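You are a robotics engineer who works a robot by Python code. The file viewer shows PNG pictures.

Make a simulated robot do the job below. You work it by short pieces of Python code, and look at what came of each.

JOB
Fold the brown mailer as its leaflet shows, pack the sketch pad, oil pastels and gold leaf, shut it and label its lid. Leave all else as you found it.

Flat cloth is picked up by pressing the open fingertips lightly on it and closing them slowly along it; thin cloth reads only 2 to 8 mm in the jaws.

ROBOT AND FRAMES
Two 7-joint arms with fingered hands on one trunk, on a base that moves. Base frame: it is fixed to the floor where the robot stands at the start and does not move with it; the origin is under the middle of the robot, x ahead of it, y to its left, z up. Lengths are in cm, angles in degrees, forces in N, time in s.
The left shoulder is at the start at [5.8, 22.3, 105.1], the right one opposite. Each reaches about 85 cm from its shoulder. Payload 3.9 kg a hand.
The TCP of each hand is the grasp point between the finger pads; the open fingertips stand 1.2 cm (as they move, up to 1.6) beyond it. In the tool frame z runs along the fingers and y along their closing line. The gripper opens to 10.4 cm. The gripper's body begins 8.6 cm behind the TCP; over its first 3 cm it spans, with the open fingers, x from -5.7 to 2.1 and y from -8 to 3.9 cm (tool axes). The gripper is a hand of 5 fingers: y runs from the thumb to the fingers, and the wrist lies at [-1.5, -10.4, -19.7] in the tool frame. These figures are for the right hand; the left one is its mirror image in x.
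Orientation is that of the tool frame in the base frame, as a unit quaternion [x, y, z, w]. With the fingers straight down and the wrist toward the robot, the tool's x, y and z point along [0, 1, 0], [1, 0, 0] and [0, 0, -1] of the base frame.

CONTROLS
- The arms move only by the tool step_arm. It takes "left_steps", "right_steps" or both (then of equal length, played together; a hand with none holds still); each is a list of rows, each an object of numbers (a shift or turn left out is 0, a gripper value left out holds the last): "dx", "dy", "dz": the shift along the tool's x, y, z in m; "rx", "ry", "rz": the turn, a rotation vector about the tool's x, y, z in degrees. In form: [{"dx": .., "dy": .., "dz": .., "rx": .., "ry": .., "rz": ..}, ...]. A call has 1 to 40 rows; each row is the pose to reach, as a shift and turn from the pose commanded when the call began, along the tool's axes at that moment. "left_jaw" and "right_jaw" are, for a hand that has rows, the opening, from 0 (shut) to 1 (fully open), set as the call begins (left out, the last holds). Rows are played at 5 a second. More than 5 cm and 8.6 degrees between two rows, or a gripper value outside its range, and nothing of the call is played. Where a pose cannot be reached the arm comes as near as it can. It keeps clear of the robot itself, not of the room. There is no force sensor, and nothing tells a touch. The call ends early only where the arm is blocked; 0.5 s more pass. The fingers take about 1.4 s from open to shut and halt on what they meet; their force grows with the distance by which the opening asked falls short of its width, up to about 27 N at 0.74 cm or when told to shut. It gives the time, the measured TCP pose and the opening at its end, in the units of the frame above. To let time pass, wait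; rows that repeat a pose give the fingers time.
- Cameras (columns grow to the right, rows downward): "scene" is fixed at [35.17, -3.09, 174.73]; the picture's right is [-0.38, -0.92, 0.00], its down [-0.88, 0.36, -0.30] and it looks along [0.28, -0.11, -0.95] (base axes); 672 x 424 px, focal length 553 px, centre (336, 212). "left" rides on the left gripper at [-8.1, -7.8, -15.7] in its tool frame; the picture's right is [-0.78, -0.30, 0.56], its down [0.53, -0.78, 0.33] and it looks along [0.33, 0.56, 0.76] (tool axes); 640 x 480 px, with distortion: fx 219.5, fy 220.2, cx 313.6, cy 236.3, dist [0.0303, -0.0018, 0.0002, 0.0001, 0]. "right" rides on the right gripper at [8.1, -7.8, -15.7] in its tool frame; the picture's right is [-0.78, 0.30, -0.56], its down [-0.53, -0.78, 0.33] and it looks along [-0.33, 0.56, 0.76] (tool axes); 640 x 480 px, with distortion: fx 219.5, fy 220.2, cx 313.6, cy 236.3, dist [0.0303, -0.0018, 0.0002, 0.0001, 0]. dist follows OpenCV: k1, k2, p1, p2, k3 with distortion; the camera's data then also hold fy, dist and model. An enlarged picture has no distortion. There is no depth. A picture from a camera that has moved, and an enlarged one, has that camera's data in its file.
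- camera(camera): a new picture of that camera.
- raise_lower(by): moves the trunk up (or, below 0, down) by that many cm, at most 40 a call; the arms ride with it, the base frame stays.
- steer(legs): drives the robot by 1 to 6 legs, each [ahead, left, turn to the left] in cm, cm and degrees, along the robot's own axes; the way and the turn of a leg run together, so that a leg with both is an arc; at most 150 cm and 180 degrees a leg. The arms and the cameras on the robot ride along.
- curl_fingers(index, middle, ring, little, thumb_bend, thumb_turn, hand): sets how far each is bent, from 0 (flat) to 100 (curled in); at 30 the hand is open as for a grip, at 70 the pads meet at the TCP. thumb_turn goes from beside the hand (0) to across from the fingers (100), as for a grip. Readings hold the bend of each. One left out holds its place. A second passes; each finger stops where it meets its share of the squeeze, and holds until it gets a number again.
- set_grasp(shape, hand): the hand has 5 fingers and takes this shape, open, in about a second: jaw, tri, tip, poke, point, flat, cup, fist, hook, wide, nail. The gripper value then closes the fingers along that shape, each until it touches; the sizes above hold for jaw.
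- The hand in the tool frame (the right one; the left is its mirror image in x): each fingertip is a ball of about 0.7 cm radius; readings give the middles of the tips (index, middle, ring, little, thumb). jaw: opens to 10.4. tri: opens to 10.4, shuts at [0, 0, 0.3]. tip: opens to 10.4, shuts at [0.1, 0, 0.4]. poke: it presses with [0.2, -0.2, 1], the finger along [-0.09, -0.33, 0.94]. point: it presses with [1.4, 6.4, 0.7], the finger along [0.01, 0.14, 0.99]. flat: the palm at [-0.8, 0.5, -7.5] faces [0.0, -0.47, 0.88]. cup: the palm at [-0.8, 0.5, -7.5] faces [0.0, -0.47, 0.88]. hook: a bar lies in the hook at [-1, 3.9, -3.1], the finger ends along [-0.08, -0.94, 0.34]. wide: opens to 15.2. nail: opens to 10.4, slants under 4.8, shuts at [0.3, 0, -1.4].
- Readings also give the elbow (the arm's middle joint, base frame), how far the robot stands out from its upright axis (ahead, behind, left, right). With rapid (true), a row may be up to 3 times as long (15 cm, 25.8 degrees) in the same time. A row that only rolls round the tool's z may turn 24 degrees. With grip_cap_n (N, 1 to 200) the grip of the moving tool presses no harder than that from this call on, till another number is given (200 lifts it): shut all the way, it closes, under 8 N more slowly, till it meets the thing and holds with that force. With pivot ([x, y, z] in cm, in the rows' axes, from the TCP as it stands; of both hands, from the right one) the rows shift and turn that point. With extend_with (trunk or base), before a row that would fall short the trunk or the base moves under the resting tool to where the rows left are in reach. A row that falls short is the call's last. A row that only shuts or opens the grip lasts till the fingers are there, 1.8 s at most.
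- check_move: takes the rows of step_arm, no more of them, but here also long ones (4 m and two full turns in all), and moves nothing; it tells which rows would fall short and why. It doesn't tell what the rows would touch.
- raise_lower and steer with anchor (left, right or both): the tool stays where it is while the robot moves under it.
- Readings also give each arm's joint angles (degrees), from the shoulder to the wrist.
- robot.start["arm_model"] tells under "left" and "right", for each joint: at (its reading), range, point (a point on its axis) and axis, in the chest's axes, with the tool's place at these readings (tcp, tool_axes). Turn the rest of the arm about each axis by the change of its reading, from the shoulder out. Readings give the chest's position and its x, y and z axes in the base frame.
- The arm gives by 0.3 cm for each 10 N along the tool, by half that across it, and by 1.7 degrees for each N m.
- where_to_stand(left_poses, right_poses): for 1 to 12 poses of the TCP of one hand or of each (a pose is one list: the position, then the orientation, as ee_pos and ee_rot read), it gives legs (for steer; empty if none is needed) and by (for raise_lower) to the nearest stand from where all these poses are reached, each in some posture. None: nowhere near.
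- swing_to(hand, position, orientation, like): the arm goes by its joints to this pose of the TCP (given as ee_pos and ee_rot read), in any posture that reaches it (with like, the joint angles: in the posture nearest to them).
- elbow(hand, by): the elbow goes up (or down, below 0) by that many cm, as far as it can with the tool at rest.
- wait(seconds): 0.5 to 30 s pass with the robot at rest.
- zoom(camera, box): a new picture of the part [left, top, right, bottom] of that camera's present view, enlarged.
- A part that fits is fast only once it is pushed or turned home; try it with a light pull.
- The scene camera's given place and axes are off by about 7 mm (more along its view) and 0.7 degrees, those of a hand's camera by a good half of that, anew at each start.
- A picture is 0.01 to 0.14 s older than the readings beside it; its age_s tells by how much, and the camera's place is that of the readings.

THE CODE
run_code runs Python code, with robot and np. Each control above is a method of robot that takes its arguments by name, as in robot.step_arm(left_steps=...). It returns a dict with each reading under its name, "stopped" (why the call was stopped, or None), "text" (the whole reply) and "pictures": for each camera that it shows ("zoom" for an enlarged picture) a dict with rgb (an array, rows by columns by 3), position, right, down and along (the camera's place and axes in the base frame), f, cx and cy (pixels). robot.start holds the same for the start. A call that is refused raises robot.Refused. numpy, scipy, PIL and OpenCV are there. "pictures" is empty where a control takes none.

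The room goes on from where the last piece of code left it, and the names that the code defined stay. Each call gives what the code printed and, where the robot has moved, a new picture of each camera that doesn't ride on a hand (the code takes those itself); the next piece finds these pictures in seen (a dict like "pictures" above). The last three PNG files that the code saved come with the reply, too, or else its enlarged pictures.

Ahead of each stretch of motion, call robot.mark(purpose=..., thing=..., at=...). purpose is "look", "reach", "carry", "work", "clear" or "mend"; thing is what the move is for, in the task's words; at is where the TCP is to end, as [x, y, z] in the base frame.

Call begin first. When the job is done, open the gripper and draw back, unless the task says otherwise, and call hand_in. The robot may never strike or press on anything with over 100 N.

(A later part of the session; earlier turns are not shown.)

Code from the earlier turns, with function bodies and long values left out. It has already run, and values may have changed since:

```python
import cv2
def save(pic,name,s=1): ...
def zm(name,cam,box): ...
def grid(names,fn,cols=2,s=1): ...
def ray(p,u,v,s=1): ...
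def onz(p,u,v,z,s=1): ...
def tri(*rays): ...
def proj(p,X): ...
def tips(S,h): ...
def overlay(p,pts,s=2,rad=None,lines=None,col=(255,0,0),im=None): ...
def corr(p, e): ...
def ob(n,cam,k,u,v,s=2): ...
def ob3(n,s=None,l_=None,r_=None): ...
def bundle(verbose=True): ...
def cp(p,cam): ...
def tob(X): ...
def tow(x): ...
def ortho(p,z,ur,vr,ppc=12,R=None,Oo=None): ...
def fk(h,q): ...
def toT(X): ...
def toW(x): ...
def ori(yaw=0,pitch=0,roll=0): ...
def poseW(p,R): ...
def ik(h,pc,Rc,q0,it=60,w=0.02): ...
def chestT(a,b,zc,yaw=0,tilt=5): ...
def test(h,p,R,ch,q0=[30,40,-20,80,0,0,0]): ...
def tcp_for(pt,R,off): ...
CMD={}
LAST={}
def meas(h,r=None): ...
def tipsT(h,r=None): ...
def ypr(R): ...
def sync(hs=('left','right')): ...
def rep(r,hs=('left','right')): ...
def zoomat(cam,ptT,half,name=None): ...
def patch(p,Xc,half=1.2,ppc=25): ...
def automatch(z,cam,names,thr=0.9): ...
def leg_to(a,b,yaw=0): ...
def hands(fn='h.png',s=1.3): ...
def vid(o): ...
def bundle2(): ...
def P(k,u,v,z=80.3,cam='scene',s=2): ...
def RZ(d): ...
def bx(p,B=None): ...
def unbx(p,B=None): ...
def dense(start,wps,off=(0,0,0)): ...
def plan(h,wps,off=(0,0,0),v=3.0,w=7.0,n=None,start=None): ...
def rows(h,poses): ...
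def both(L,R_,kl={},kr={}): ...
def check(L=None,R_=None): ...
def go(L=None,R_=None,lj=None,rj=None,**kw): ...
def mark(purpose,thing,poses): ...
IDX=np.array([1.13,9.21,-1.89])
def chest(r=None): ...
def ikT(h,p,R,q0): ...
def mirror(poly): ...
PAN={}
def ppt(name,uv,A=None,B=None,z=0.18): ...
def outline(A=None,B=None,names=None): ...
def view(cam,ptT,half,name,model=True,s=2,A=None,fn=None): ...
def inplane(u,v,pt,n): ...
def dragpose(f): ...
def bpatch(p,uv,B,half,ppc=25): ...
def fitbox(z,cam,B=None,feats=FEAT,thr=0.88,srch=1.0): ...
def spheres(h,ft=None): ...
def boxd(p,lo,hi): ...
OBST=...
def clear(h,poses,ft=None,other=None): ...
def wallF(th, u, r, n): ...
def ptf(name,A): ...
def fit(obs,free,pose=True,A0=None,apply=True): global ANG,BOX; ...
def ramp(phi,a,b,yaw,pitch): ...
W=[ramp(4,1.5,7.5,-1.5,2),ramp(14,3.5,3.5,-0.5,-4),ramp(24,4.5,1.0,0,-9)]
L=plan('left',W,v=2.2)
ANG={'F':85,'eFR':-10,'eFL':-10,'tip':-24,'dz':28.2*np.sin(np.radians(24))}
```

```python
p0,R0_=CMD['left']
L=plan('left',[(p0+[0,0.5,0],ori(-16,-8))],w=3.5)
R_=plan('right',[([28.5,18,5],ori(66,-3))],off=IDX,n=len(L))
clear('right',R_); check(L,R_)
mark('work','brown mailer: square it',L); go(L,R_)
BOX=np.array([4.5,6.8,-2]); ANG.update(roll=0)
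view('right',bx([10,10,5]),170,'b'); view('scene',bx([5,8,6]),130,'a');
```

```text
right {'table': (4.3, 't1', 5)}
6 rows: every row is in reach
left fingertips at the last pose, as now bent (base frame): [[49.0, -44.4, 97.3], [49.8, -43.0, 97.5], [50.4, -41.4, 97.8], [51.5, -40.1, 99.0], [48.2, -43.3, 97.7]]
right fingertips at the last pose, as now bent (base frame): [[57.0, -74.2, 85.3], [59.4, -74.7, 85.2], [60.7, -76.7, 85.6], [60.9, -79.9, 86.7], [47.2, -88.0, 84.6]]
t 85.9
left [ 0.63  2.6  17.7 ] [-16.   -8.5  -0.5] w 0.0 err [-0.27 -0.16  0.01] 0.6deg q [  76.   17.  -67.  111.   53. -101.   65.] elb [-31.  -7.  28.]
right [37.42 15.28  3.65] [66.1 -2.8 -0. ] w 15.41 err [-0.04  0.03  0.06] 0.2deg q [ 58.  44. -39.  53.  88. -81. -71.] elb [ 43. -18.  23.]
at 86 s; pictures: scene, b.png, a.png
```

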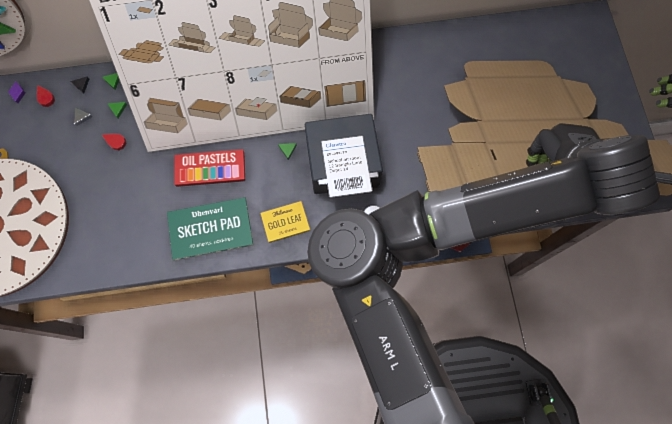

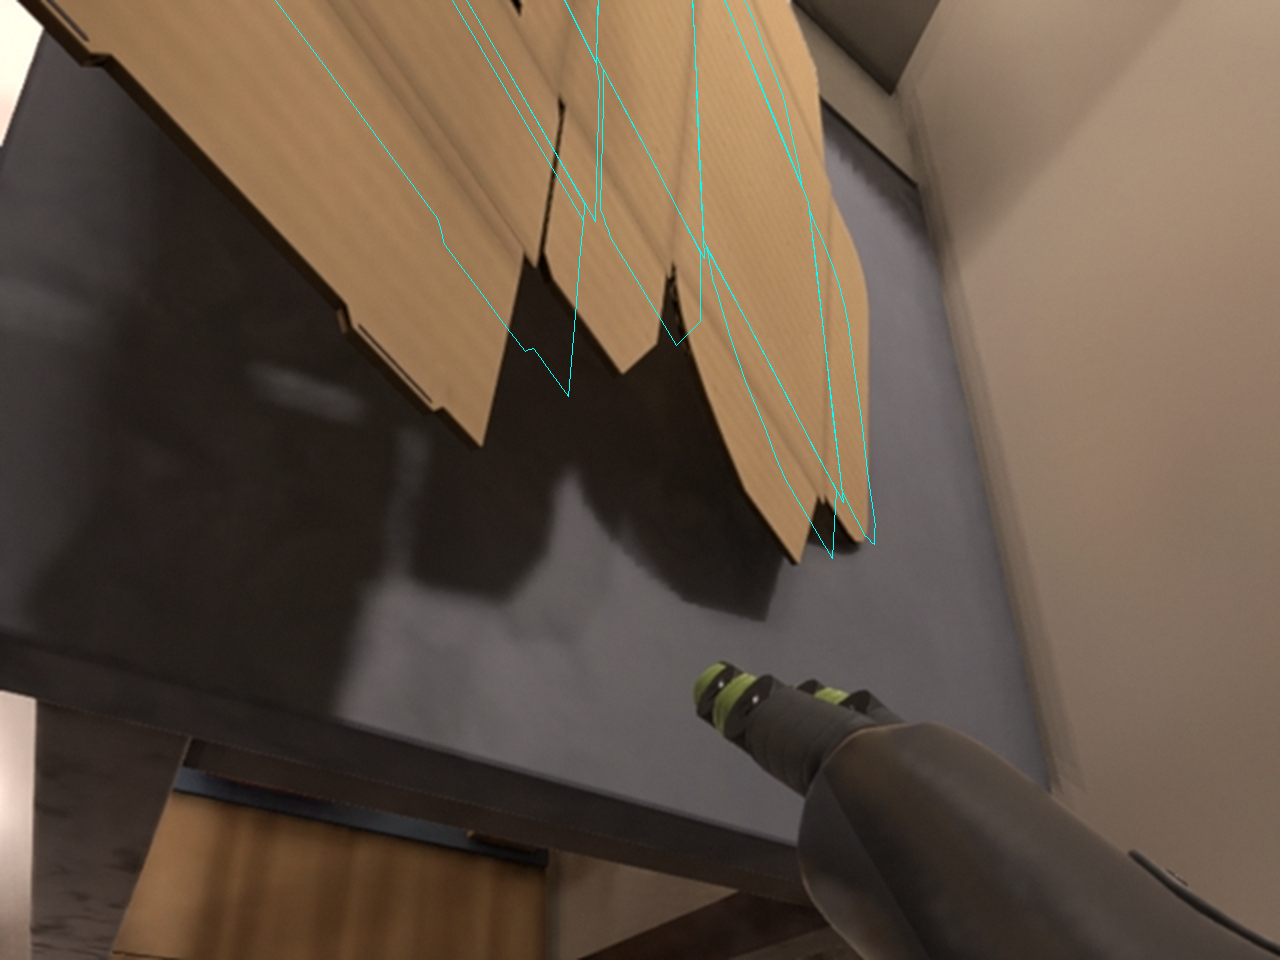

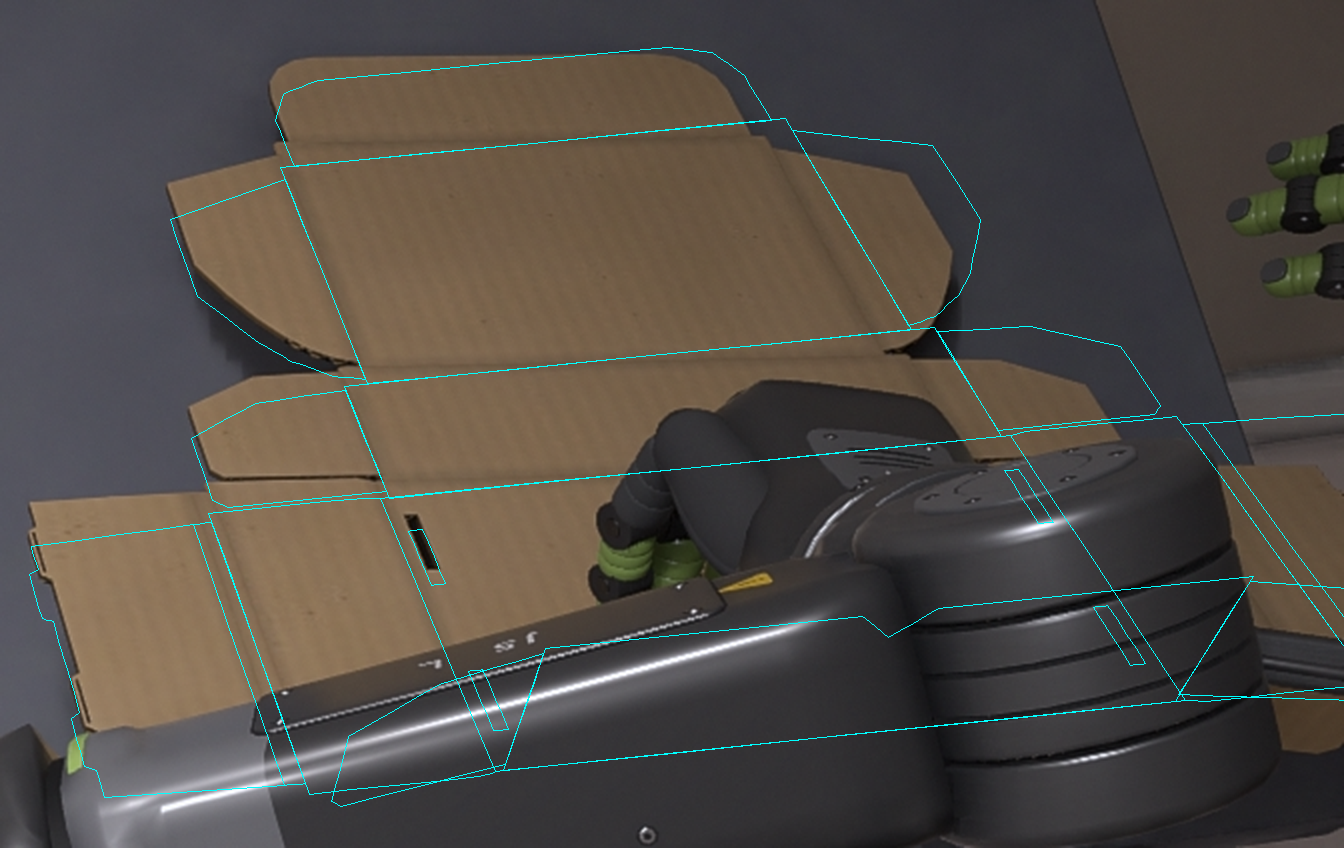

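```python
fit([('a','scene','lid',(9.28,23.35),766,135),('a','scene','lid',(-9.28,23.35),275,142),('a','scene','wL',(-13.82,21.05),166,185),('a','scene','wR',(13.82,21.05),906,173),('a','scene','eBL',(-15.66,9.77),188,408),('a','scene','eBR',(15.66,9.77),1086,383),('a','scene','iL',(-21.84,5.49),29,502),('a','scene','iR',(21.84,5.49),1315,466),('a','scene','floor',(-9.46,4.46),418,514),('a','scene','floor',(-9.92,1.92),424,571),
('b','right','iR',(21.84,5.49),484,444),('b','right','wR',(13.82,21.05),801,560),('b','right','eBR',(15.66,9.77),625,371),('b','right','eBR',(10.08,6.3),562,100)],['tip','roll','dz','B','lid'])
for pn,uv in [('floor',(0,-6.08)),('floor',(10.36,-6.08)),('floor',(-10.36,-6.08)),('B',(10.07,11.57)),('wR',(12.33,14.1)),('wR',(13.82,16.8)),('eBR',(15.66,9.77)),('iR',(21.84,5.49)),('tuck',(6.6,28.2)),('tuck',(-6.6,28.2)),('iL',(-21.84,5.49)),('iL',(-21.84,-5.49))]: print(pn,uv,ppt(pn,[uv])[0])
from matplotlib.path import Path as MP
```

```text
{'tip': -23.43, 'roll': 6.02, 'dz': 11.26, 'B': 1.98, 'lid': 0.31} [ 4.14  6.72 -1.5 ] res [0.04 0.05 0.05 0.04 0.05 0.02 0.07 0.05 0.05 0.07 0.14 0.1  0.05 0.13]
floor (0, -6.08) [ 4.02  1.22 13.85]
floor (10.36, -6.08) [14.3   0.51 12.85]
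floor (-10.36, -6.08) [-6.27  1.92 14.84]
B (10.07, 11.57) [14.46 16.79  6.03]
wR (12.33, 14.1) [16.78 19.    4.9 ]
wR (13.82, 16.8) [18.34 21.41  3.78]
eBR (15.66, 9.77) [19.96 14.74  6.15]
iR (21.84, 5.49) [25.98 10.35  7.14]
tuck (6.6, 28.2) [11.49 32.53  0.36]
tuck (-6.6, 28.2) [-1.62 33.42  1.63]
iL (-21.84, 5.49) [-17.39  13.31  11.35]
iL (-21.84, -5.49) [-17.66   3.24  15.71]
Traceback (most recent call last):
  File "code59", line 4, in <module>
    from matplotlib.path import Path as MP
ModuleNotFoundError: No module named 'matplotlib'
at 86 s; pictures: none, as the robot has not moved
```

```python
MCP=np.array([[0.9,3.1,-7.6],[-1.05,3.4,-7.9],[-2.9,3.1,-7.9],[-4.6,2.4,-8.0]])
def chain(h,ft=None):
    ft=np.array(LAST['r'][h+'_fingertips'] if ft is None else ft); s=np.array([1 if h=='right' else -1,1,1]); out=[]
    for i in range(4):
        m=MCP[i]*s; Ln=np.linalg.norm(m-ft[i])
        for d in np.arange(0,Ln,0.35): out.append(('IMRL'[i]+'%.1f'%d,ft[i]+(m-ft[i])*d/Ln,np.interp(d,[0,1,1.7,4.2,9],[0.72,0.75,0.88,0.98,1.05])))
    tb=np.array([1.0,-3.5,-9.5])*s; Ln=np.linalg.norm(tb-ft[4])
    for d in np.arange(0,Ln,0.5): out.append(('T%.1f'%d,ft[4]+(tb-ft[4])*d/Ln,np.interp(d,[0,2.2,5,9],[0.8,1.0,1.3,2.1])))
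    return out
def pdist(name,A,B,pts):
    R,t=ptf(name,A); q=(unbx(pts,B)-t)@R; poly=np.array(PAN[name][3],np.float32)
    d2=np.array([max(0,-cv2.pointPolygonTest(poly,(float(x),float(y)),True)) for x,y,_ in q])
    return np.hypot(d2,q[:,2]-0.09)-0.09,q
def contact(h,pose,A,B,panels,ch=None):
    ch=ch or chain(h); pts=np.array([pose[0]+pose[1]@c for _,c,_ in ch]); rad=np.array([r for _,_,r in ch]); best=(99,)
    for pn in panels:
        d,q=pdist(pn,A,B,pts); d=d-rad; i=d.argmin()
        if d[i]<best[0]: best=(round(float(d[i]),2),pn,ch[i][0],q[i].round(1))
    return best
def solve(h,pose,key,A,B,panels,hi=175,lo=0):
    ch=chain(h)
    for t in np.arange(hi,lo,-1.0):
        c=contact(h,pose,{**A,key:t},B,panels,ch)
        if c[0]<=0: return t,c
    return None,None
IDX=np.array([1.07,9.38,-2.1])
def wallB(th,u,r,n,B=None):
    t=np.radians(th); return bx([u,6.08+r*np.cos(t)+n*np.sin(t),0.1+r*np.sin(t)-n*np.cos(t)],B)
Bf=np.array([4.1,7.0,-1.5]); q=LAST['r']['right_joint angles']
CAND=[(bx([10.2,12.6,1.15],Bf),ori(76,-4)),(bx([10.0,11.5,1.4],Bf),ori(76,-4)),(bx([9.3,10.5,3.0],Bf),ori(80,2)),(bx([8.3,9.2,4.6],Bf),ori(84,8)),(bx([7.3,7.0,5.6],Bf),ori(88,10)),(bx([7,4.6,5.6],Bf),ori(90,8)),(bx([6.8,2.8,4.8],Bf),ori(90,3)),(bx([6.8,1.6,3.6],Bf),ori(90,-2))]
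for pt,R in CAND:
    ps=(tcp_for(pt,R,IDX),R); q,e,el,wr=ikT('right',*ps,q)
    print(unbx(pt,Bf),solve('right',ps,'B',{'wR':12},Bf,['B','lid','wR','eBR']),'thumb',(ps[0]+R@[0.09,-7.29,-0.33]).round(1),q.round(0),round(e,3))
```

```text
[10.2  12.6   1.15] (np.float64(33.0), (0.0, 'wR', 'M6.3', array([13.9, 15.5, -0.8]))) thumb [31.1 16.2  0.5] [ 60.  29. -46.  49.  83. -78. -71.] 0.0
[10.  11.5  1.4] (np.float64(38.0), (-0.04, 'eBR', 'I2.8', array([11.9, 12.1, -0.4]))) thumb [30.9 15.1  0.8] [ 58.  31. -45.  54.  83. -78. -69.] 0.0
[ 9.3 10.5  3. ] (np.float64(54.0), (-0.03, 'wR', 'I3.8', array([12.2, 12.8, -0.7]))) thumb [30.2 15.3  0.6] [ 57.  31. -43.  53.  88. -79. -75.] 0.0
[8.3 9.2 4.6] (np.float64(71.0), (-0.06, 'wR', 'I4.9', array([12.2, 13.8, -0.9]))) thumb [28.9 15.3  0.5] [ 56.  30. -40.  51.  93. -82. -81.] 0.0
[7.3 7.  5.6] (np.float64(90.0), (-0.07, 'wR', 'I2.4', array([ 9.2, 12.8, -0.8]))) thumb [27.7 14.2  1. ] [ 55.  31. -40.  55.  95. -84. -82.] 0.0
[7.  4.6 5.6] (np.float64(113.0), (-0.06, 'lid', 'I0.0', array([ 7. , 11.7, -0.7]))) thumb [27.5 12.4  1.5] [ 53.  34. -40.  63.  94. -84. -78.] 0.0
[6.8 2.8 4.8] (np.float64(133.0), (-0.05, 'lid', 'I0.0', array([ 6.8, 11.7, -0.7]))) thumb [27.5 10.6  2.2] [ 51.  36. -42.  71.  91. -83. -72.] 0.0
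[6.8 1.6 3.6] (np.float64(150.0), (-0.07, 'lid', 'I0.0', array([ 6.8, 11.7, -0.7]))) thumb [27.7  9.4  2.4] [ 51.  38. -44.  77.  87. -83. -67.] 0.0
at 86 s; pictures: none, as the robot has not moved
```

```python
OBST['table']=([-130,0.1,-3],[28.9,43.5,0])
p0,R0_=CMD['left']; Rr=ori(75,3)
L,R_=both([(p0+[0,0,1.2],ori(-15,-8,-11))],[([24,18.3,2.2],ori(72,2)),([21.5,18.5,1.4],Rr)],dict(w=3.5),dict(off=IDX,v=2))
clear('right',R_); check(L,R_)
mark('reach','brown mailer lid',R_); go(L,R_)
ANG.update(roll=-5,dz=ANG['dz']+1.8,tip=-25)
view('right',bx([10,10,5]),170,'b'); view('scene',bx([5,8,6]),130,'a');
```

```text
right {'table': (0.6, 't0', 4)}
5 rows: every row is in reach
left fingertips at the last pose, as now bent (base frame): [[49.1, -44.5, 98.6], [49.7, -43.0, 98.5], [50.2, -41.2, 98.5], [51.4, -39.9, 99.4], [48.2, -43.4, 98.9]]
right fingertips at the last pose, as now bent (base frame): [[59.1, -67.7, 81.5], [61.6, -67.7, 81.5], [63.1, -69.5, 81.8], [63.8, -72.8, 82.7], [51.7, -82.7, 79.0]]
t 87.3
left [ 0.72  2.69 18.9 ] [-15.  -8. -11.] w 0.0 err [-0.18 -0.06  0.01] 0.1deg q [ 72.  21. -61. 113.  55. -96.  68.] elb [-33.  -8.  26.]
right [30.64 17.21 -1.14] [75.   3.1 -0. ] w 15.42 err [-0.08  0.07  0.05] 0.1deg q [ 58.  33. -39.  41.  90. -80. -85.] elb [ 38. -14.  21.]
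at 87 s; pictures: scene, b.png, a.png
```

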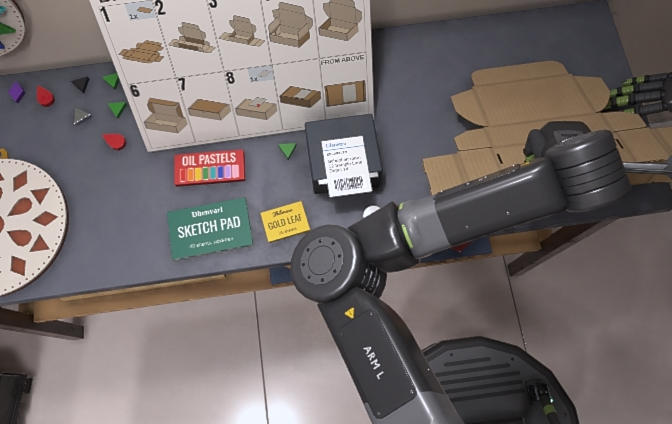

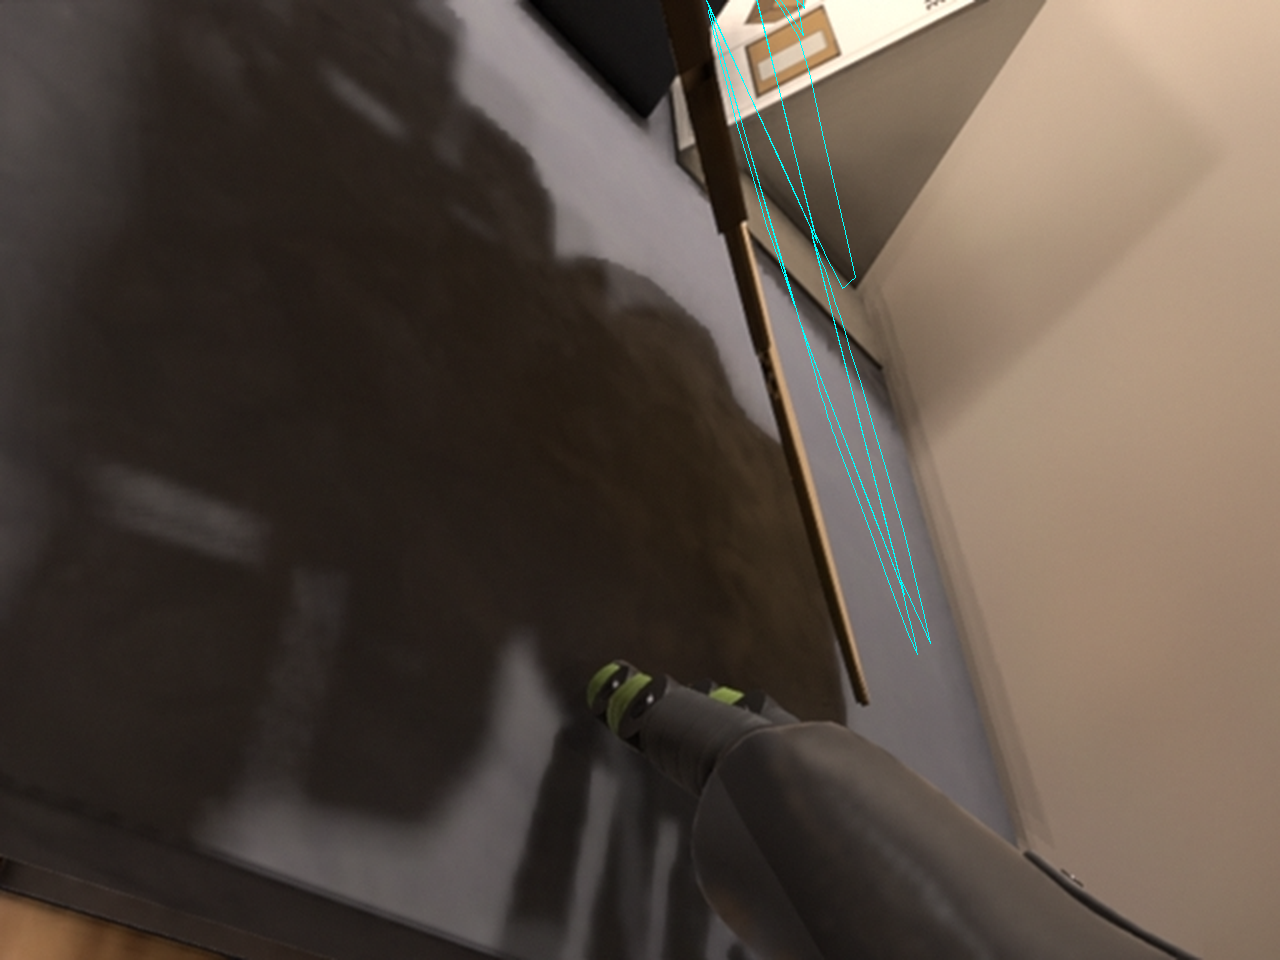

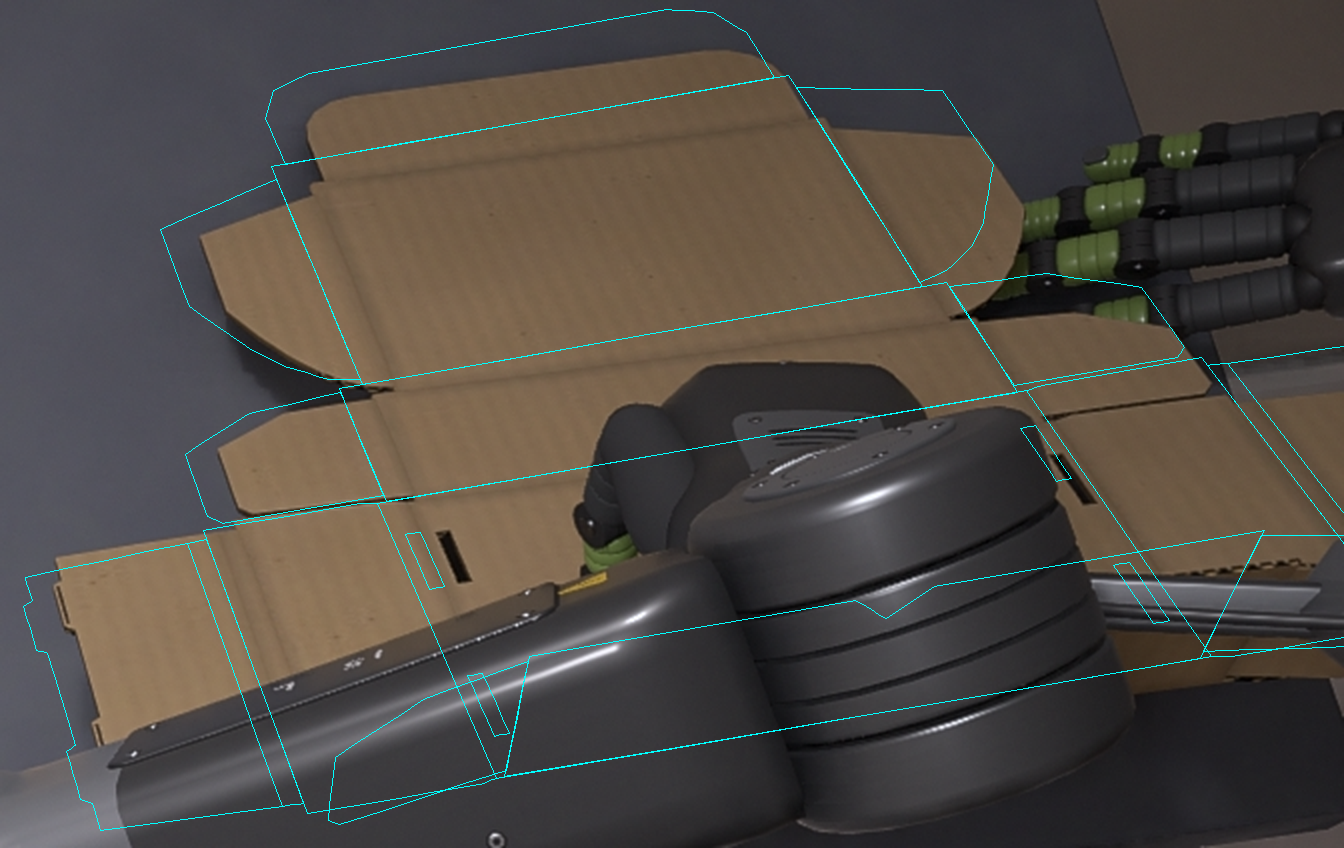

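```python
fit([('a','scene','lid',(9.28,23.35),826,117),('a','scene','lid',(-9.28,23.35),311,184),('a','scene','wL',(-13.82,21.05),200,237),('a','scene','wR',(13.82,21.05),971,137),('a','scene','eBL',(-15.66,9.77),217,451),('a','scene','eBR',(15.66,9.77),1166,324),('a','scene','iL',(-21.84,5.49),56,557),('a','scene','floor',(-9.46,4.46),449,530),('a','scene','floor',(-9.92,1.92),457,583),('a','scene','floor',(9.92,1.92),1096,503),
('b','right','iR',(21.84,5.49),748,220),('b','right','wR',(13.82,21.05),869,700),('b','right','eBR',(15.66,9.77),771,345)],['tip','roll','dz','B','lid'])
for pn,uv in [('floor',(0,-6.08)),('B',(10.07,11.57)),('wR',(12.33,14.1)),('wR',(13.82,16.8)),('eBR',(15.66,9.77)),('iR',(21.84,5.49)),('tuck',(6.6,28.2)),('tuck',(-6.6,28.2))]: print(pn,uv,ppt(pn,[uv])[0])
for a in [18,16.5,15.5,14.5,13.5]:
    ps=(tcp_for([a,18.0,1.25],Rr,IDX),Rr); print(a,contact('right',ps,ANG,BOX,['B','lid','wR','eBR','iR','oR']),(ps[0]+Rr@[0.09,-7.29,-0.33]).round(1))
```

```text
{'tip': -25.46, 'roll': -3.77, 'dz': 12.45, 'B': -1.53, 'lid': 2.26} [ 5.12  6.53 -3.2 ] res [0.11 0.05 0.07 0.16 0.06 0.1  0.05 0.03 0.05 0.04 0.   0.11 0.04]
floor (0, -6.08) [ 4.81  1.13 15.22]
B (10.07, 11.57) [15.76 16.7   8.1 ]
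wR (12.33, 14.1) [18.14 18.93  7.18]
wR (13.82, 16.8) [19.76 21.33  6.14]
eBR (15.66, 9.77) [21.24 14.94  9.25]
iR (21.84, 5.49) [27.19 10.95 11.55]
tuck (6.6, 28.2) [13.12 31.87  0.94]
tuck (-6.6, 28.2) [-0.05 32.24  0.16]
18 (1.59, 'wR', 'R3.1', array([15.1, 18.2, -2.2])) [34.2 14.7 -1.4]
16.5 (0.82, 'wR', 'R4.5', array([14.7, 17.5, -1.6])) [32.7 14.7 -1.4]
15.5 (0.33, 'wR', 'R5.6', array([14.5, 17. , -1.1])) [31.7 14.7 -1.4]
14.5 (-0.12, 'wR', 'R6.3', array([14.1, 16.6, -0.8])) [30.7 14.7 -1.4]
13.5 (-0.59, 'wR', 'L4.2', array([14.1, 18.3, -0.3])) [29.7 14.7 -1.4]
at 87 s; pictures: none, as the robot has not moved
```

```python
R_=plan('right',[([15.2,18.1,1.25],Rr)],off=IDX,v=1.6)
mark('reach','brown mailer lid',R_); go(None,R_)
def pinchpose(tilt,b,z,R):
    g=np.radians(tilt+5); return np.array([0.75,b-4.1*np.sin(g),z+4.1*np.cos(g)]),R
WL=[pinchpose(-13,0.9,11,ori(-15,-5,-7)),pinchpose(0,0.7,6,ori(-15,3,-3)),pinchpose(15,1.2,0.25,ori(-14,13,0))]
L,R_=both(WL,[([15.1,19.2,1.25],Rr),([15.1,19.4,1.25],Rr)],dict(v=1.8),dict(off=IDX))
check(L,R_)
mark('work','brown mailer: set the front edge down',L); go(L,R_)
ANG.update(roll=0,dz=1.6,tip=15,B=0,lid=0); BOX=np.array([5.1,6.9,-3.2])
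view('right',bx([10,10,5]),170,'b'); view('scene',bx([5,8,3]),130,'a');
```

```text
t 88.7
left [ 0.67  2.73 18.9 ] [-14.8  -8.1 -11. ] w 0.0 err [-0.23 -0.02  0.01] 0.2deg q [ 72.  21. -61. 113.  55. -96.  68.] elb [-33.  -8.  26.]
right [24.4 16.7 -1.3] [75.   2.9 -0.1] w 15.44 err [-0.02 -0.03  0.04] 0.2deg q [ 54.  32. -40.  54.  87. -76. -74.] elb [ 38. -15.  20.]
10 rows: every row is in reach
left fingertips at the last pose, as now bent (base frame): [[46.3, -43.6, 83.9], [47.0, -42.0, 84.0], [47.5, -40.4, 84.3], [48.1, -38.9, 85.5], [45.5, -42.4, 83.8]]
right fingertips at the last pose, as now bent (base frame): [[61.6, -61.7, 81.4], [64.1, -61.8, 81.3], [65.6, -63.6, 81.7], [66.3, -66.8, 82.6], [54.1, -76.8, 78.9]]
t 91.2
left [ 0.7  -0.37  4.18] [-14.3  12.5  -0. ] w 0.0 err [-0.05 -0.17  0.08] 0.6deg q [ 57.  24. -87. 123.   7. -89.  80.] elb [-35. -12.  18.]
right [24.29 17.84 -1.33] [75.   2.9 -0.2] w 15.45 err [-0.03 -0.19  0.01] 0.2deg q [ 56.  30. -40.  48.  86. -76. -76.] elb [ 37. -14.  20.]
at 91 s; pictures: scene, b.png, a.png
```

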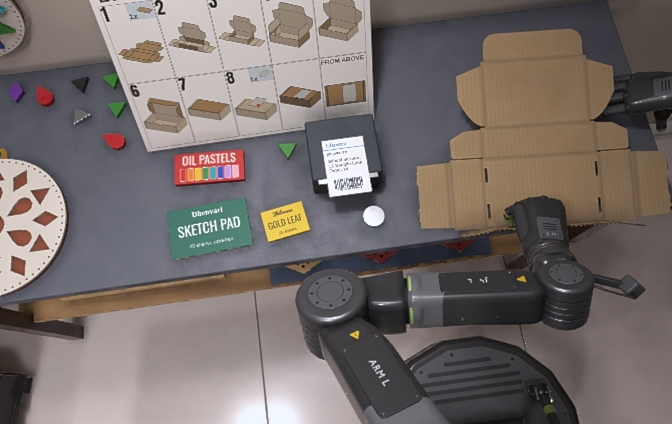

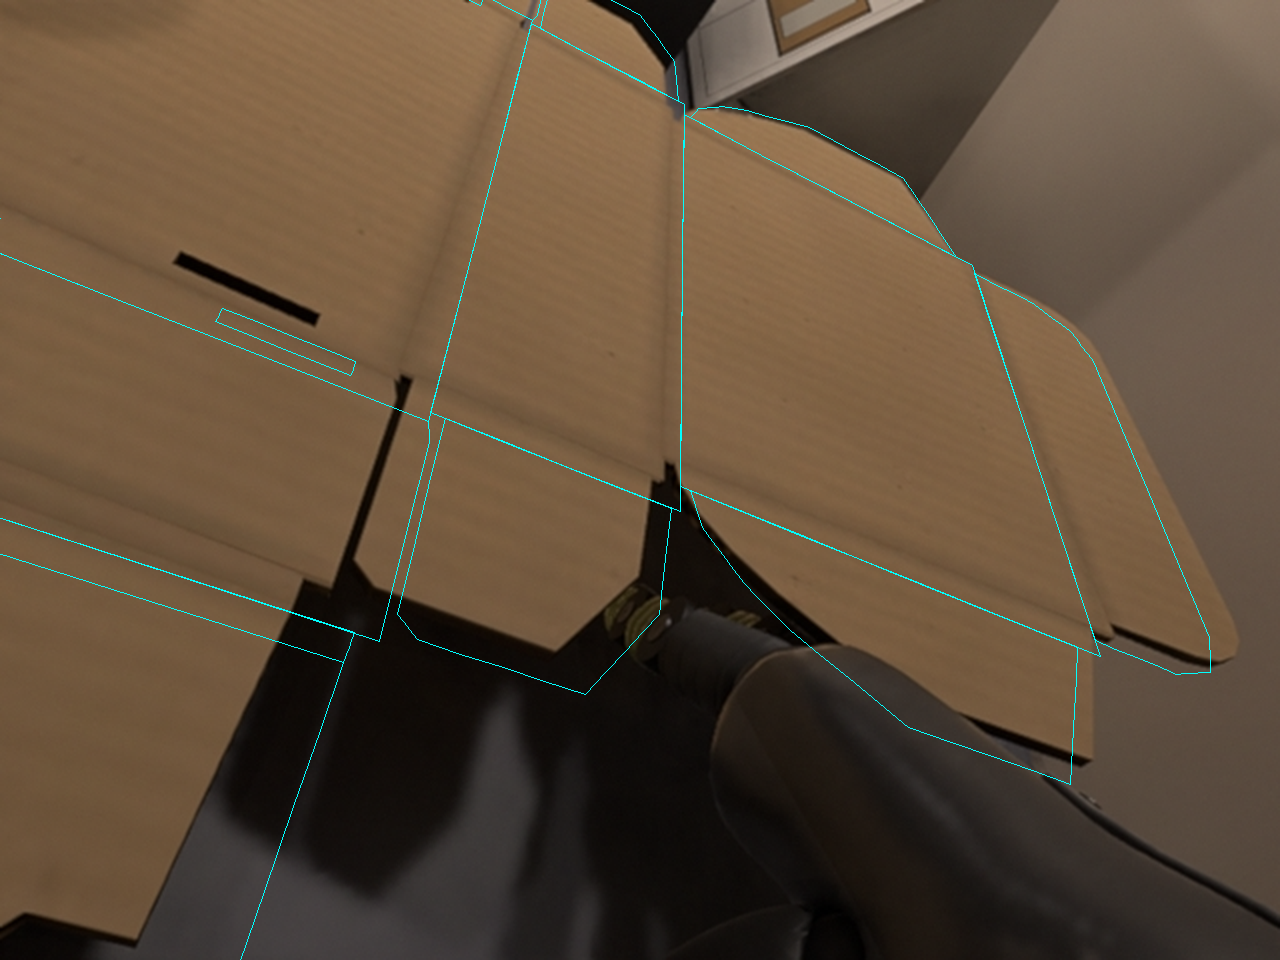

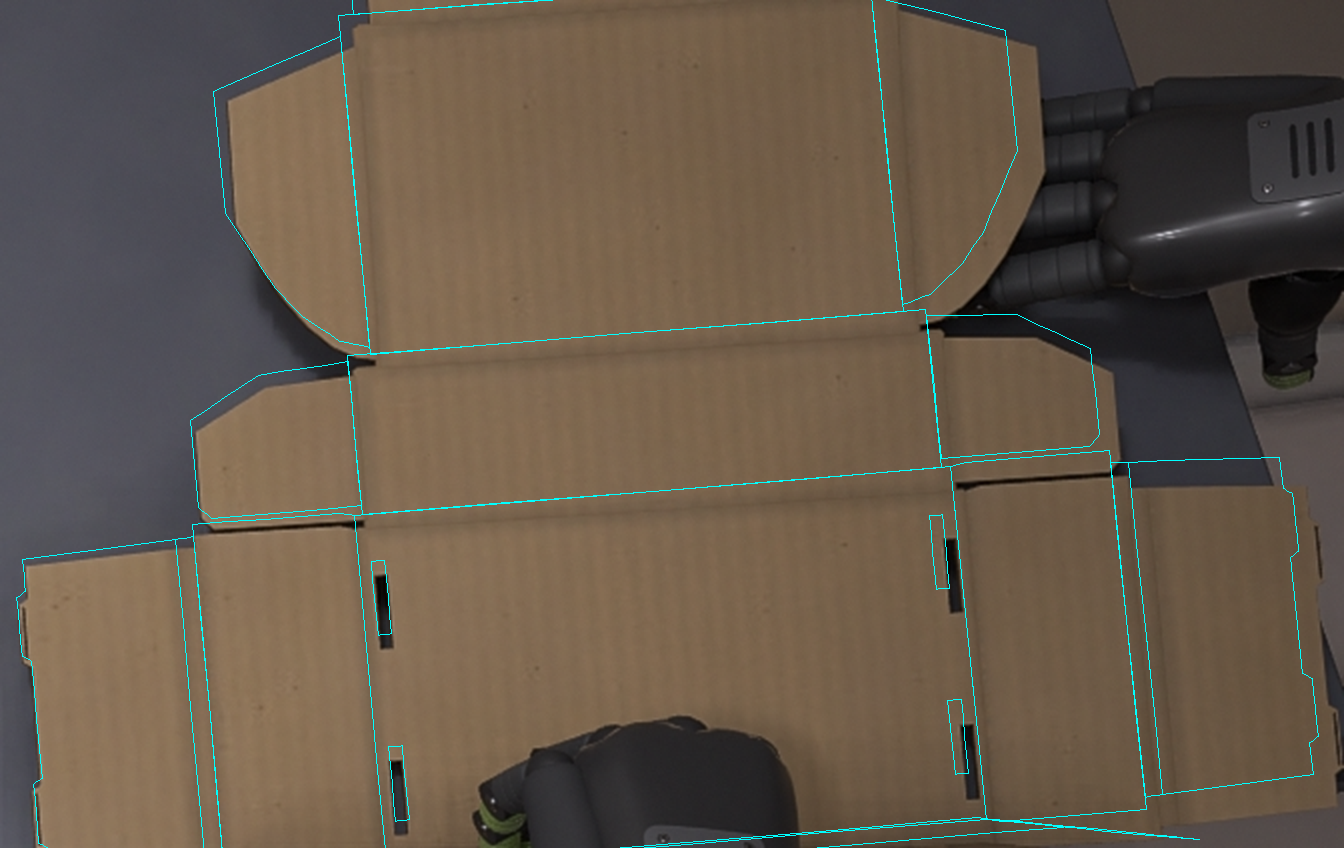

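```python
fit([('a','scene','lid',(-9.28,23.35),354,26),('a','scene','wL',(-13.82,21.05),228,101),('a','scene','wR',(13.82,21.05),1036,47),('a','scene','eBL',(-15.66,9.77),196,432),('a','scene','eBR',(15.66,9.77),1113,372),('a','scene','iL',(-21.84,5.49),26,568),('a','scene','floor',(-9.46,4.46),387,574),('a','scene','floor',(-9.92,-4.46),396,836),('a','scene','floor',(9.92,1.92),963,612),('a','scene','floor',(9.92,-4.46),980,798),('a','scene','iR',(21.84,5.49),1305,486),('a','scene','iR',(21.84,-5.49),1339,805),
('b','right','iR',(21.84,5.49),139,938),('b','right','wR',(13.82,21.05),1093,757),('b','right','eBR',(15.66,9.77),558,648),('b','right','floor',(9.46,4.46),321,313),('b','right','floor',(9.46,1.92),180,251)],['tip','roll','dz','B','lid'])
for pn,uv in [('floor',(10.36,-6.08)),('floor',(-10.36,-6.08)),('iL',(-21.84,-5.49)),('B',(10.07,11.57)),('wR',(12.33,14.1)),('wR',(13.82,16.8)),('eBR',(15.66,9.77))]: print(pn,uv,ppt(pn,[uv])[0])
print(contact('right',meas('right'),ANG,BOX,['B','lid','wR','eBR']), unbx(tipsT('right')[0]))
```

```text
{'tip': 13.45, 'roll': -1.85, 'dz': 1.85, 'B': 3.78, 'lid': -1.0} [ 5.03  6.14 -4.4 ] res [0.03 0.04 0.03 0.02 0.04 0.09 0.02 0.04 0.05 0.05 0.08 0.05 0.09 0.01 0.06 0.07 0.07]
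floor (10.36, -6.08) [14.89 -0.67  0.94]
floor (-10.36, -6.08) [-5.75  1.07  0.29]
iL (-21.84, -5.49) [-17.14   2.61   0.07]
B (10.07, 11.57) [15.89 16.37  5.38]
wR (12.33, 14.1) [18.33 18.61  6.16]
wR (13.82, 16.8) [20.01 21.07  6.96]
eBR (15.66, 9.77) [21.33 14.19  5.02]
(0.14, 'wR', 'M7.3', array([14. , 15.4, -0.9])) [ 9.01 13.8   1.24]
at 91 s; pictures: none, as the robot has not moved
```

```python
LM=np.array([1.15,5.9,0.38]); Bf=np.array([5.05,6.3,-4.4])
RL=ori(-5,15,-2)
hold=bx([2.0,-0.8,0.05],Bf)
p0,R0_=CMD['left']
L=[(p0,R0_)]*2
L+=plan('left',[(p0+[2.0,0,0.2],ori(-10,14,-1)),(tcp_for(hold+[0,0,3.4],RL,LM),RL)],v=1.6,start=L[-1])
L+=plan('left',[(tcp_for(hold,RL,LM),RL)],v=0.7,start=L[-1])
clear('left',L); check(L)
mark('work','brown mailer floor panel: hold it down',L); go(L,lj=1.0,grip_cap_n=200)
BOX=Bf; ANG.update(tip=0,roll=0,dz=0,B=30,lid=0,wR=12)
print(LAST['r']['left_fingertips'],np.array([unbx(t) for t in tipsT('left')]),LAST['r']['right_fingertips'])
view('right',bx([8,8,3]),190,'b'); view('scene',bx([5,8,3]),130,'a');
```

```text
left {'table': (-0.6, 't1', 13)}
14 rows: every row is in reach
left fingertips at the last pose, as now bent (base frame): [[44.3, -50.0, 78.9], [44.8, -48.4, 78.9], [45.0, -46.7, 79.0], [45.4, -45.2, 80.2], [43.3, -49.1, 78.6]]
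t 99.4
left [ 7.41 -0.54 -0.4 ] [-4.7 16.5 -2.2] w 9.75 err [-0.2  -0.01  0.67] 1.5deg q [ 51.   9. -92. 107.  -5. -94.  90.] elb [-26. -13.  15.]
right [24.42 17.91 -1.44] [75.   2.6 -0. ] w 15.45 err [ 0.1  -0.13 -0.1 ] 0.4deg q [ 56.  29. -40.  47.  86. -76. -76.] elb [ 36. -14.  20.]
[[-0.65, 5.72, 0.29], [1.08, 6.15, 0.31], [2.81, 5.89, 0.0], [4.29, 5.62, -1.79], [-0.03, -5.92, 0.23]] [[  3.57  -1.08   0.97]
 [  1.84  -0.64   1.01]
 [  0.1   -0.95   1.16]
 [ -1.45  -1.69   2.75]
 [  2.89 -12.25  -2.3 ]] [[1.07, 9.38, -2.1], [-1.1, 10.48, -1.73], [-3.31, 9.8, -2.44], [-5.51, 7.41, -3.42], [0.13, -7.49, -0.49]]
at 100 s; pictures: scene, b.png, a.png
```

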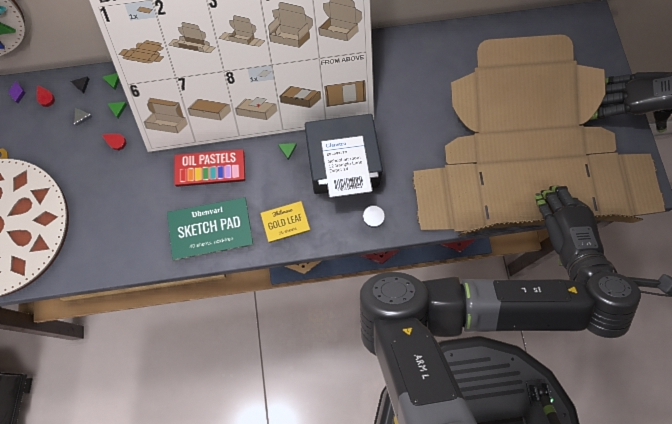

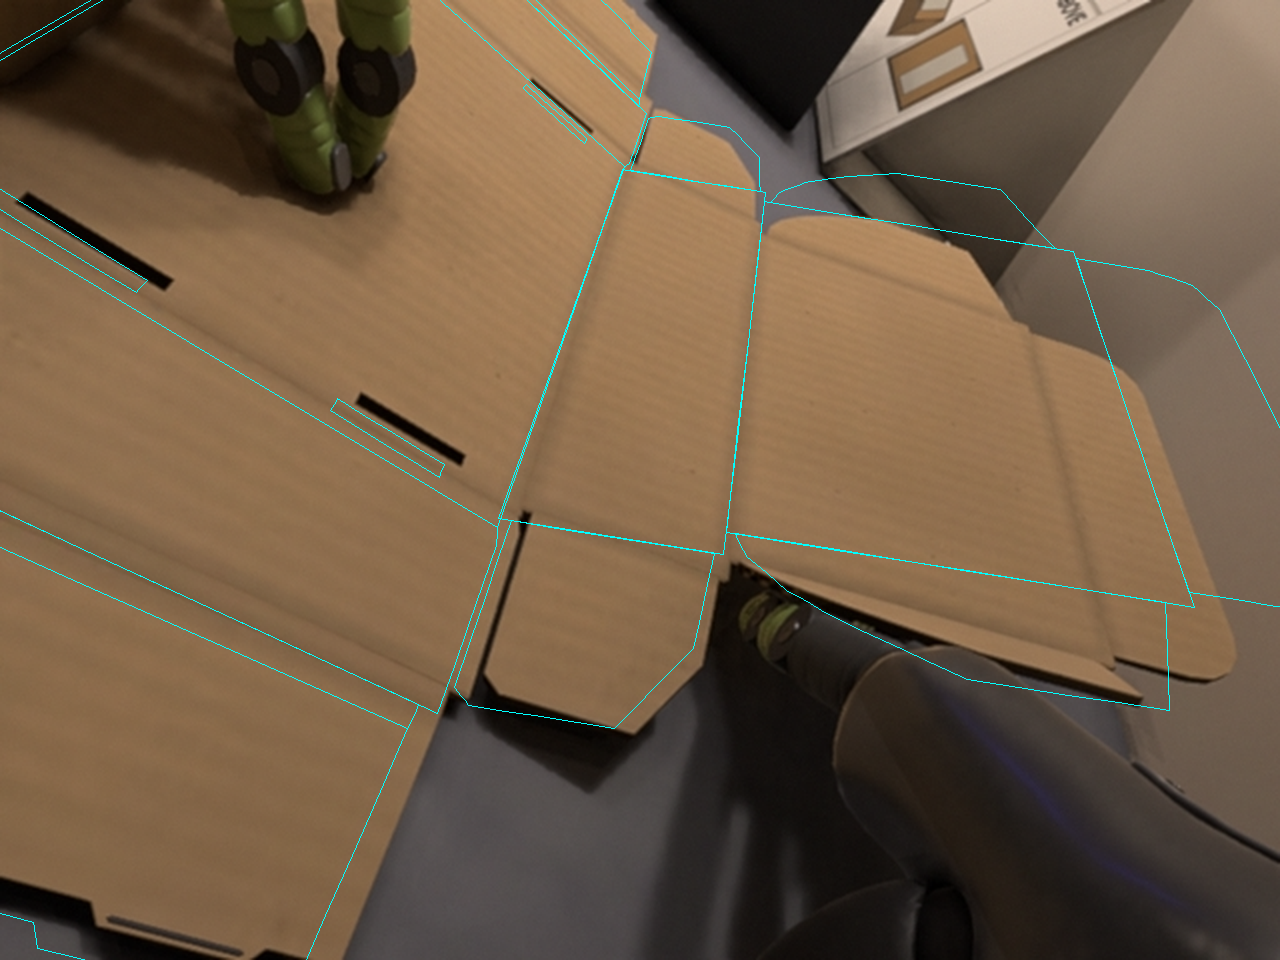

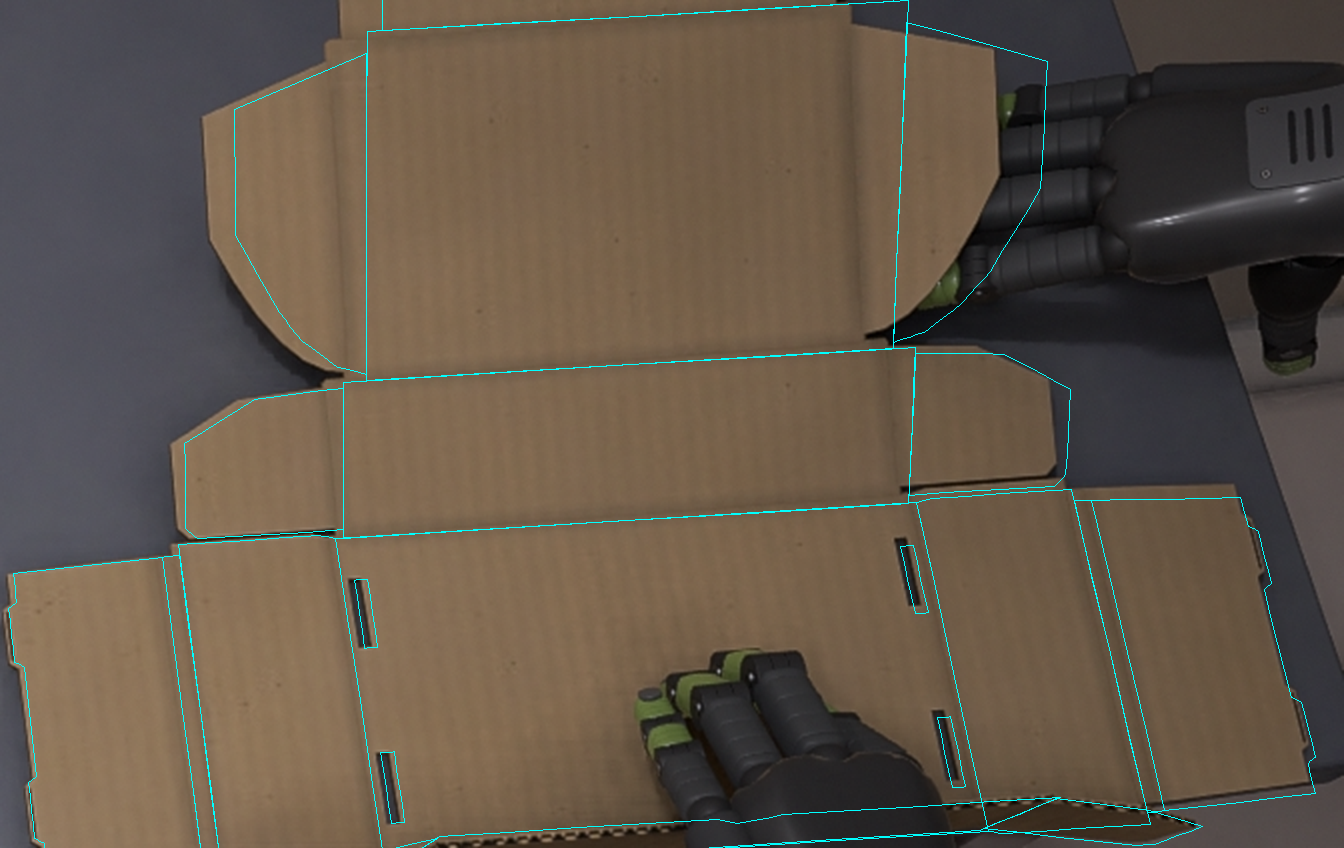

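```python
ANG.update(B=22,wR=25)
fit([('a','scene','lid',(-9.28,23.35),326,40),('a','scene','wL',(-13.82,21.05),202,117),('a','scene','wR',(13.82,21.05),994,48),('a','scene','eBL',(-15.66,9.77),170,444),('a','scene','eBR',(15.66,9.77),1048,378),('a','scene','iL',(-21.84,5.49),8,575),('a','scene','floor',(-9.46,4.46),361,578),('a','scene','floor',(-9.92,-4.46),386,824),('a','scene','floor',(9.92,1.92),921,605),('a','scene','floor',(9.92,-4.46),958,779),('a','scene','iR',(21.84,5.49),1234,484),('a','scene','iR',(21.84,-5.49),1310,779),
('b','right','wR',(13.82,21.05),1142,695),('b','right','eBR',(15.66,9.77),637,732),('b','right','floor',(9.46,4.46),467,454),('b','right','floor',(9.46,1.92),361,393),('b','right','lid',(-9.28,23.35),1028,326),('b','right','lid',(9.28,23.35),1117,668)],['B','lid','wR'])
print(contact('right',meas('right'),ANG,BOX,['B','lid','wR','eBR']), unbx(tipsT('right')[0]))
CAND=[([9.0,12.6,1.9],75,3),([8.8,11.0,3.3],77,4),([8.4,9.4,4.7],80,6),([8.0,7.6,5.7],83,8),([7.6,5.8,6.0],85,9),([7.3,4.2,5.6],86,8),([7.0,2.9,4.7],86,4),([7.0,2.0,3.5],86,0)]
q=LAST['r']['right_joint angles']
for pt,y,pc in CAND:
    R=ori(y,pc); ps=(tcp_for(bx(pt),R,IDX),R); q,e,el,wr=ikT('right',*ps,q)
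    print(pt,solve('right',ps,'B',{'wR':22},BOX,['B','lid','wR']),'thumb',(ps[0]+R@[0.09,-7.29,-0.33]).round(1),q.round(0),round(e,3))
```

```text
{'B': 20.51, 'lid': -0.31, 'wR': 35.77} [ 4.82  6.52 -3.56] res [0.05 0.01 0.04 0.01 0.03 0.14 0.09 0.07 0.09 0.05 0.2  0.09 0.2  0.2  0.3  0.2  0.07 0.07]
(0.2, 'wR', 'I3.5', array([12. , 13.6, -1.2])) [ 9.55 13.38  1.09]
[9.0, 12.6, 1.9] (np.float64(36.0), (-0.05, 'wR', 'I4.5', array([12.4, 13.6, -0.9]))) thumb [30.8 15.2 -0.7] [ 55.  31. -40.  51.  86. -77. -74.] 0.0
[8.8, 11.0, 3.3] (np.float64(52.0), (-0.05, 'wR', 'I4.5', array([12.2, 13.5, -0.9]))) thumb [30.6 14.2  0.4] [ 54.  33. -39.  57.  88. -78. -73.] 0.0
[8.4, 9.4, 4.7] (np.float64(67.0), (-0.11, 'wR', 'I4.2', array([11.6, 13.7, -0.9]))) thumb [30.1 13.5  1.2] [ 53.  34. -38.  59.  90. -80. -74.] 0.0
[8.0, 7.6, 5.7] (np.float64(85.0), (-0.09, 'wR', 'I1.8', array([ 9.1, 12.7, -0.8]))) thumb [29.5 12.6  1.6] [ 51.  35. -37.  62.  92. -82. -75.] 0.0
[7.6, 5.8, 6.0] (np.float64(100.0), (-0.1, 'lid', 'I1.8', array([ 9.1, 12.8, -0.8]))) thumb [29.  11.4  1.6] [ 49.  36. -37.  66.  94. -82. -75.] 0.0
[7.3, 4.2, 5.6] (np.float64(117.0), (-0.03, 'lid', 'I0.0', array([ 7.3, 11.8, -0.7]))) thumb [28.7 10.1  1.5] [ 48.  37. -37.  71.  93. -82. -73.] 0.0
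[7.0, 2.9, 4.7] (np.float64(133.0), (-0.04, 'lid', 'I0.0', array([ 7. , 11.6, -0.7]))) thumb [28.5  8.8  1.8] [ 47.  39. -38.  76.  91. -81. -69.] 0.0
[7.0, 2.0, 3.5] (np.float64(149.0), (-0.04, 'B', 'I0.0', array([ 7. , 11.3, -0.7]))) thumb [28.6  7.9  1.7] [ 46.  40. -40.  79.  87. -81. -65.] 0.0
at 100 s; pictures: none, as the robot has not moved
```

```python
CAND=[([8.7,12.7,2.0],75,1),([8.0,11.3,3.3],77,1),([7.6,9.7,4.8],80,5),([7.4,7.8,5.8],83,8),([7.3,6.2,6.05],85,9)]
R_=plan('right',[(bx(pt),ori(y,pc)) for pt,y,pc in CAND],off=IDX,v=0.8)
clear('right',R_); check(None,R_)
mark('work','brown mailer back wall',R_); go(None,R_)
ANG.update(B=90,wR=30); print(unbx(tipsT('right')[0]),LAST['r']['right_fingertips'])
view('right',bx([6,4,5]),190,'b'); view('scene',bx([5,4,6]),130,'a');
```

```text
right {'table': (0.4, 't1', 0)}
13 rows: every row is in reach
right fingertips at the last pose, as now bent (base frame): [[55.3, -57.4, 86.2], [57.7, -57.1, 86.1], [59.6, -58.6, 86.5], [60.8, -61.7, 87.1], [50.7, -73.2, 82.0]]
t 102.7
left [ 7.25 -0.56 -0.42] [-4.2 16.5 -2.1] w 9.55 err [-0.36 -0.03  0.65] 1.7deg q [ 51.   9. -92. 107.  -5. -94.  90.] elb [-26. -13.  14.]
right [21.5  12.45  2.55] [84.4  8.9  0.3] w 15.02 err [ 0.01 -0.09  0.04] 0.6deg q [ 50.  36. -38.  66.  95. -81. -74.] elb [ 40. -17.  19.]
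[7.62 6.6  5.66] [[0.68, 9.02, -1.73], [-0.99, 10.62, -1.88], [-3.31, 9.8, -2.44], [-5.51, 7.41, -3.42], [0.13, -7.49, -0.49]]
at 105 s; pictures: scene, b.png, a.png
```

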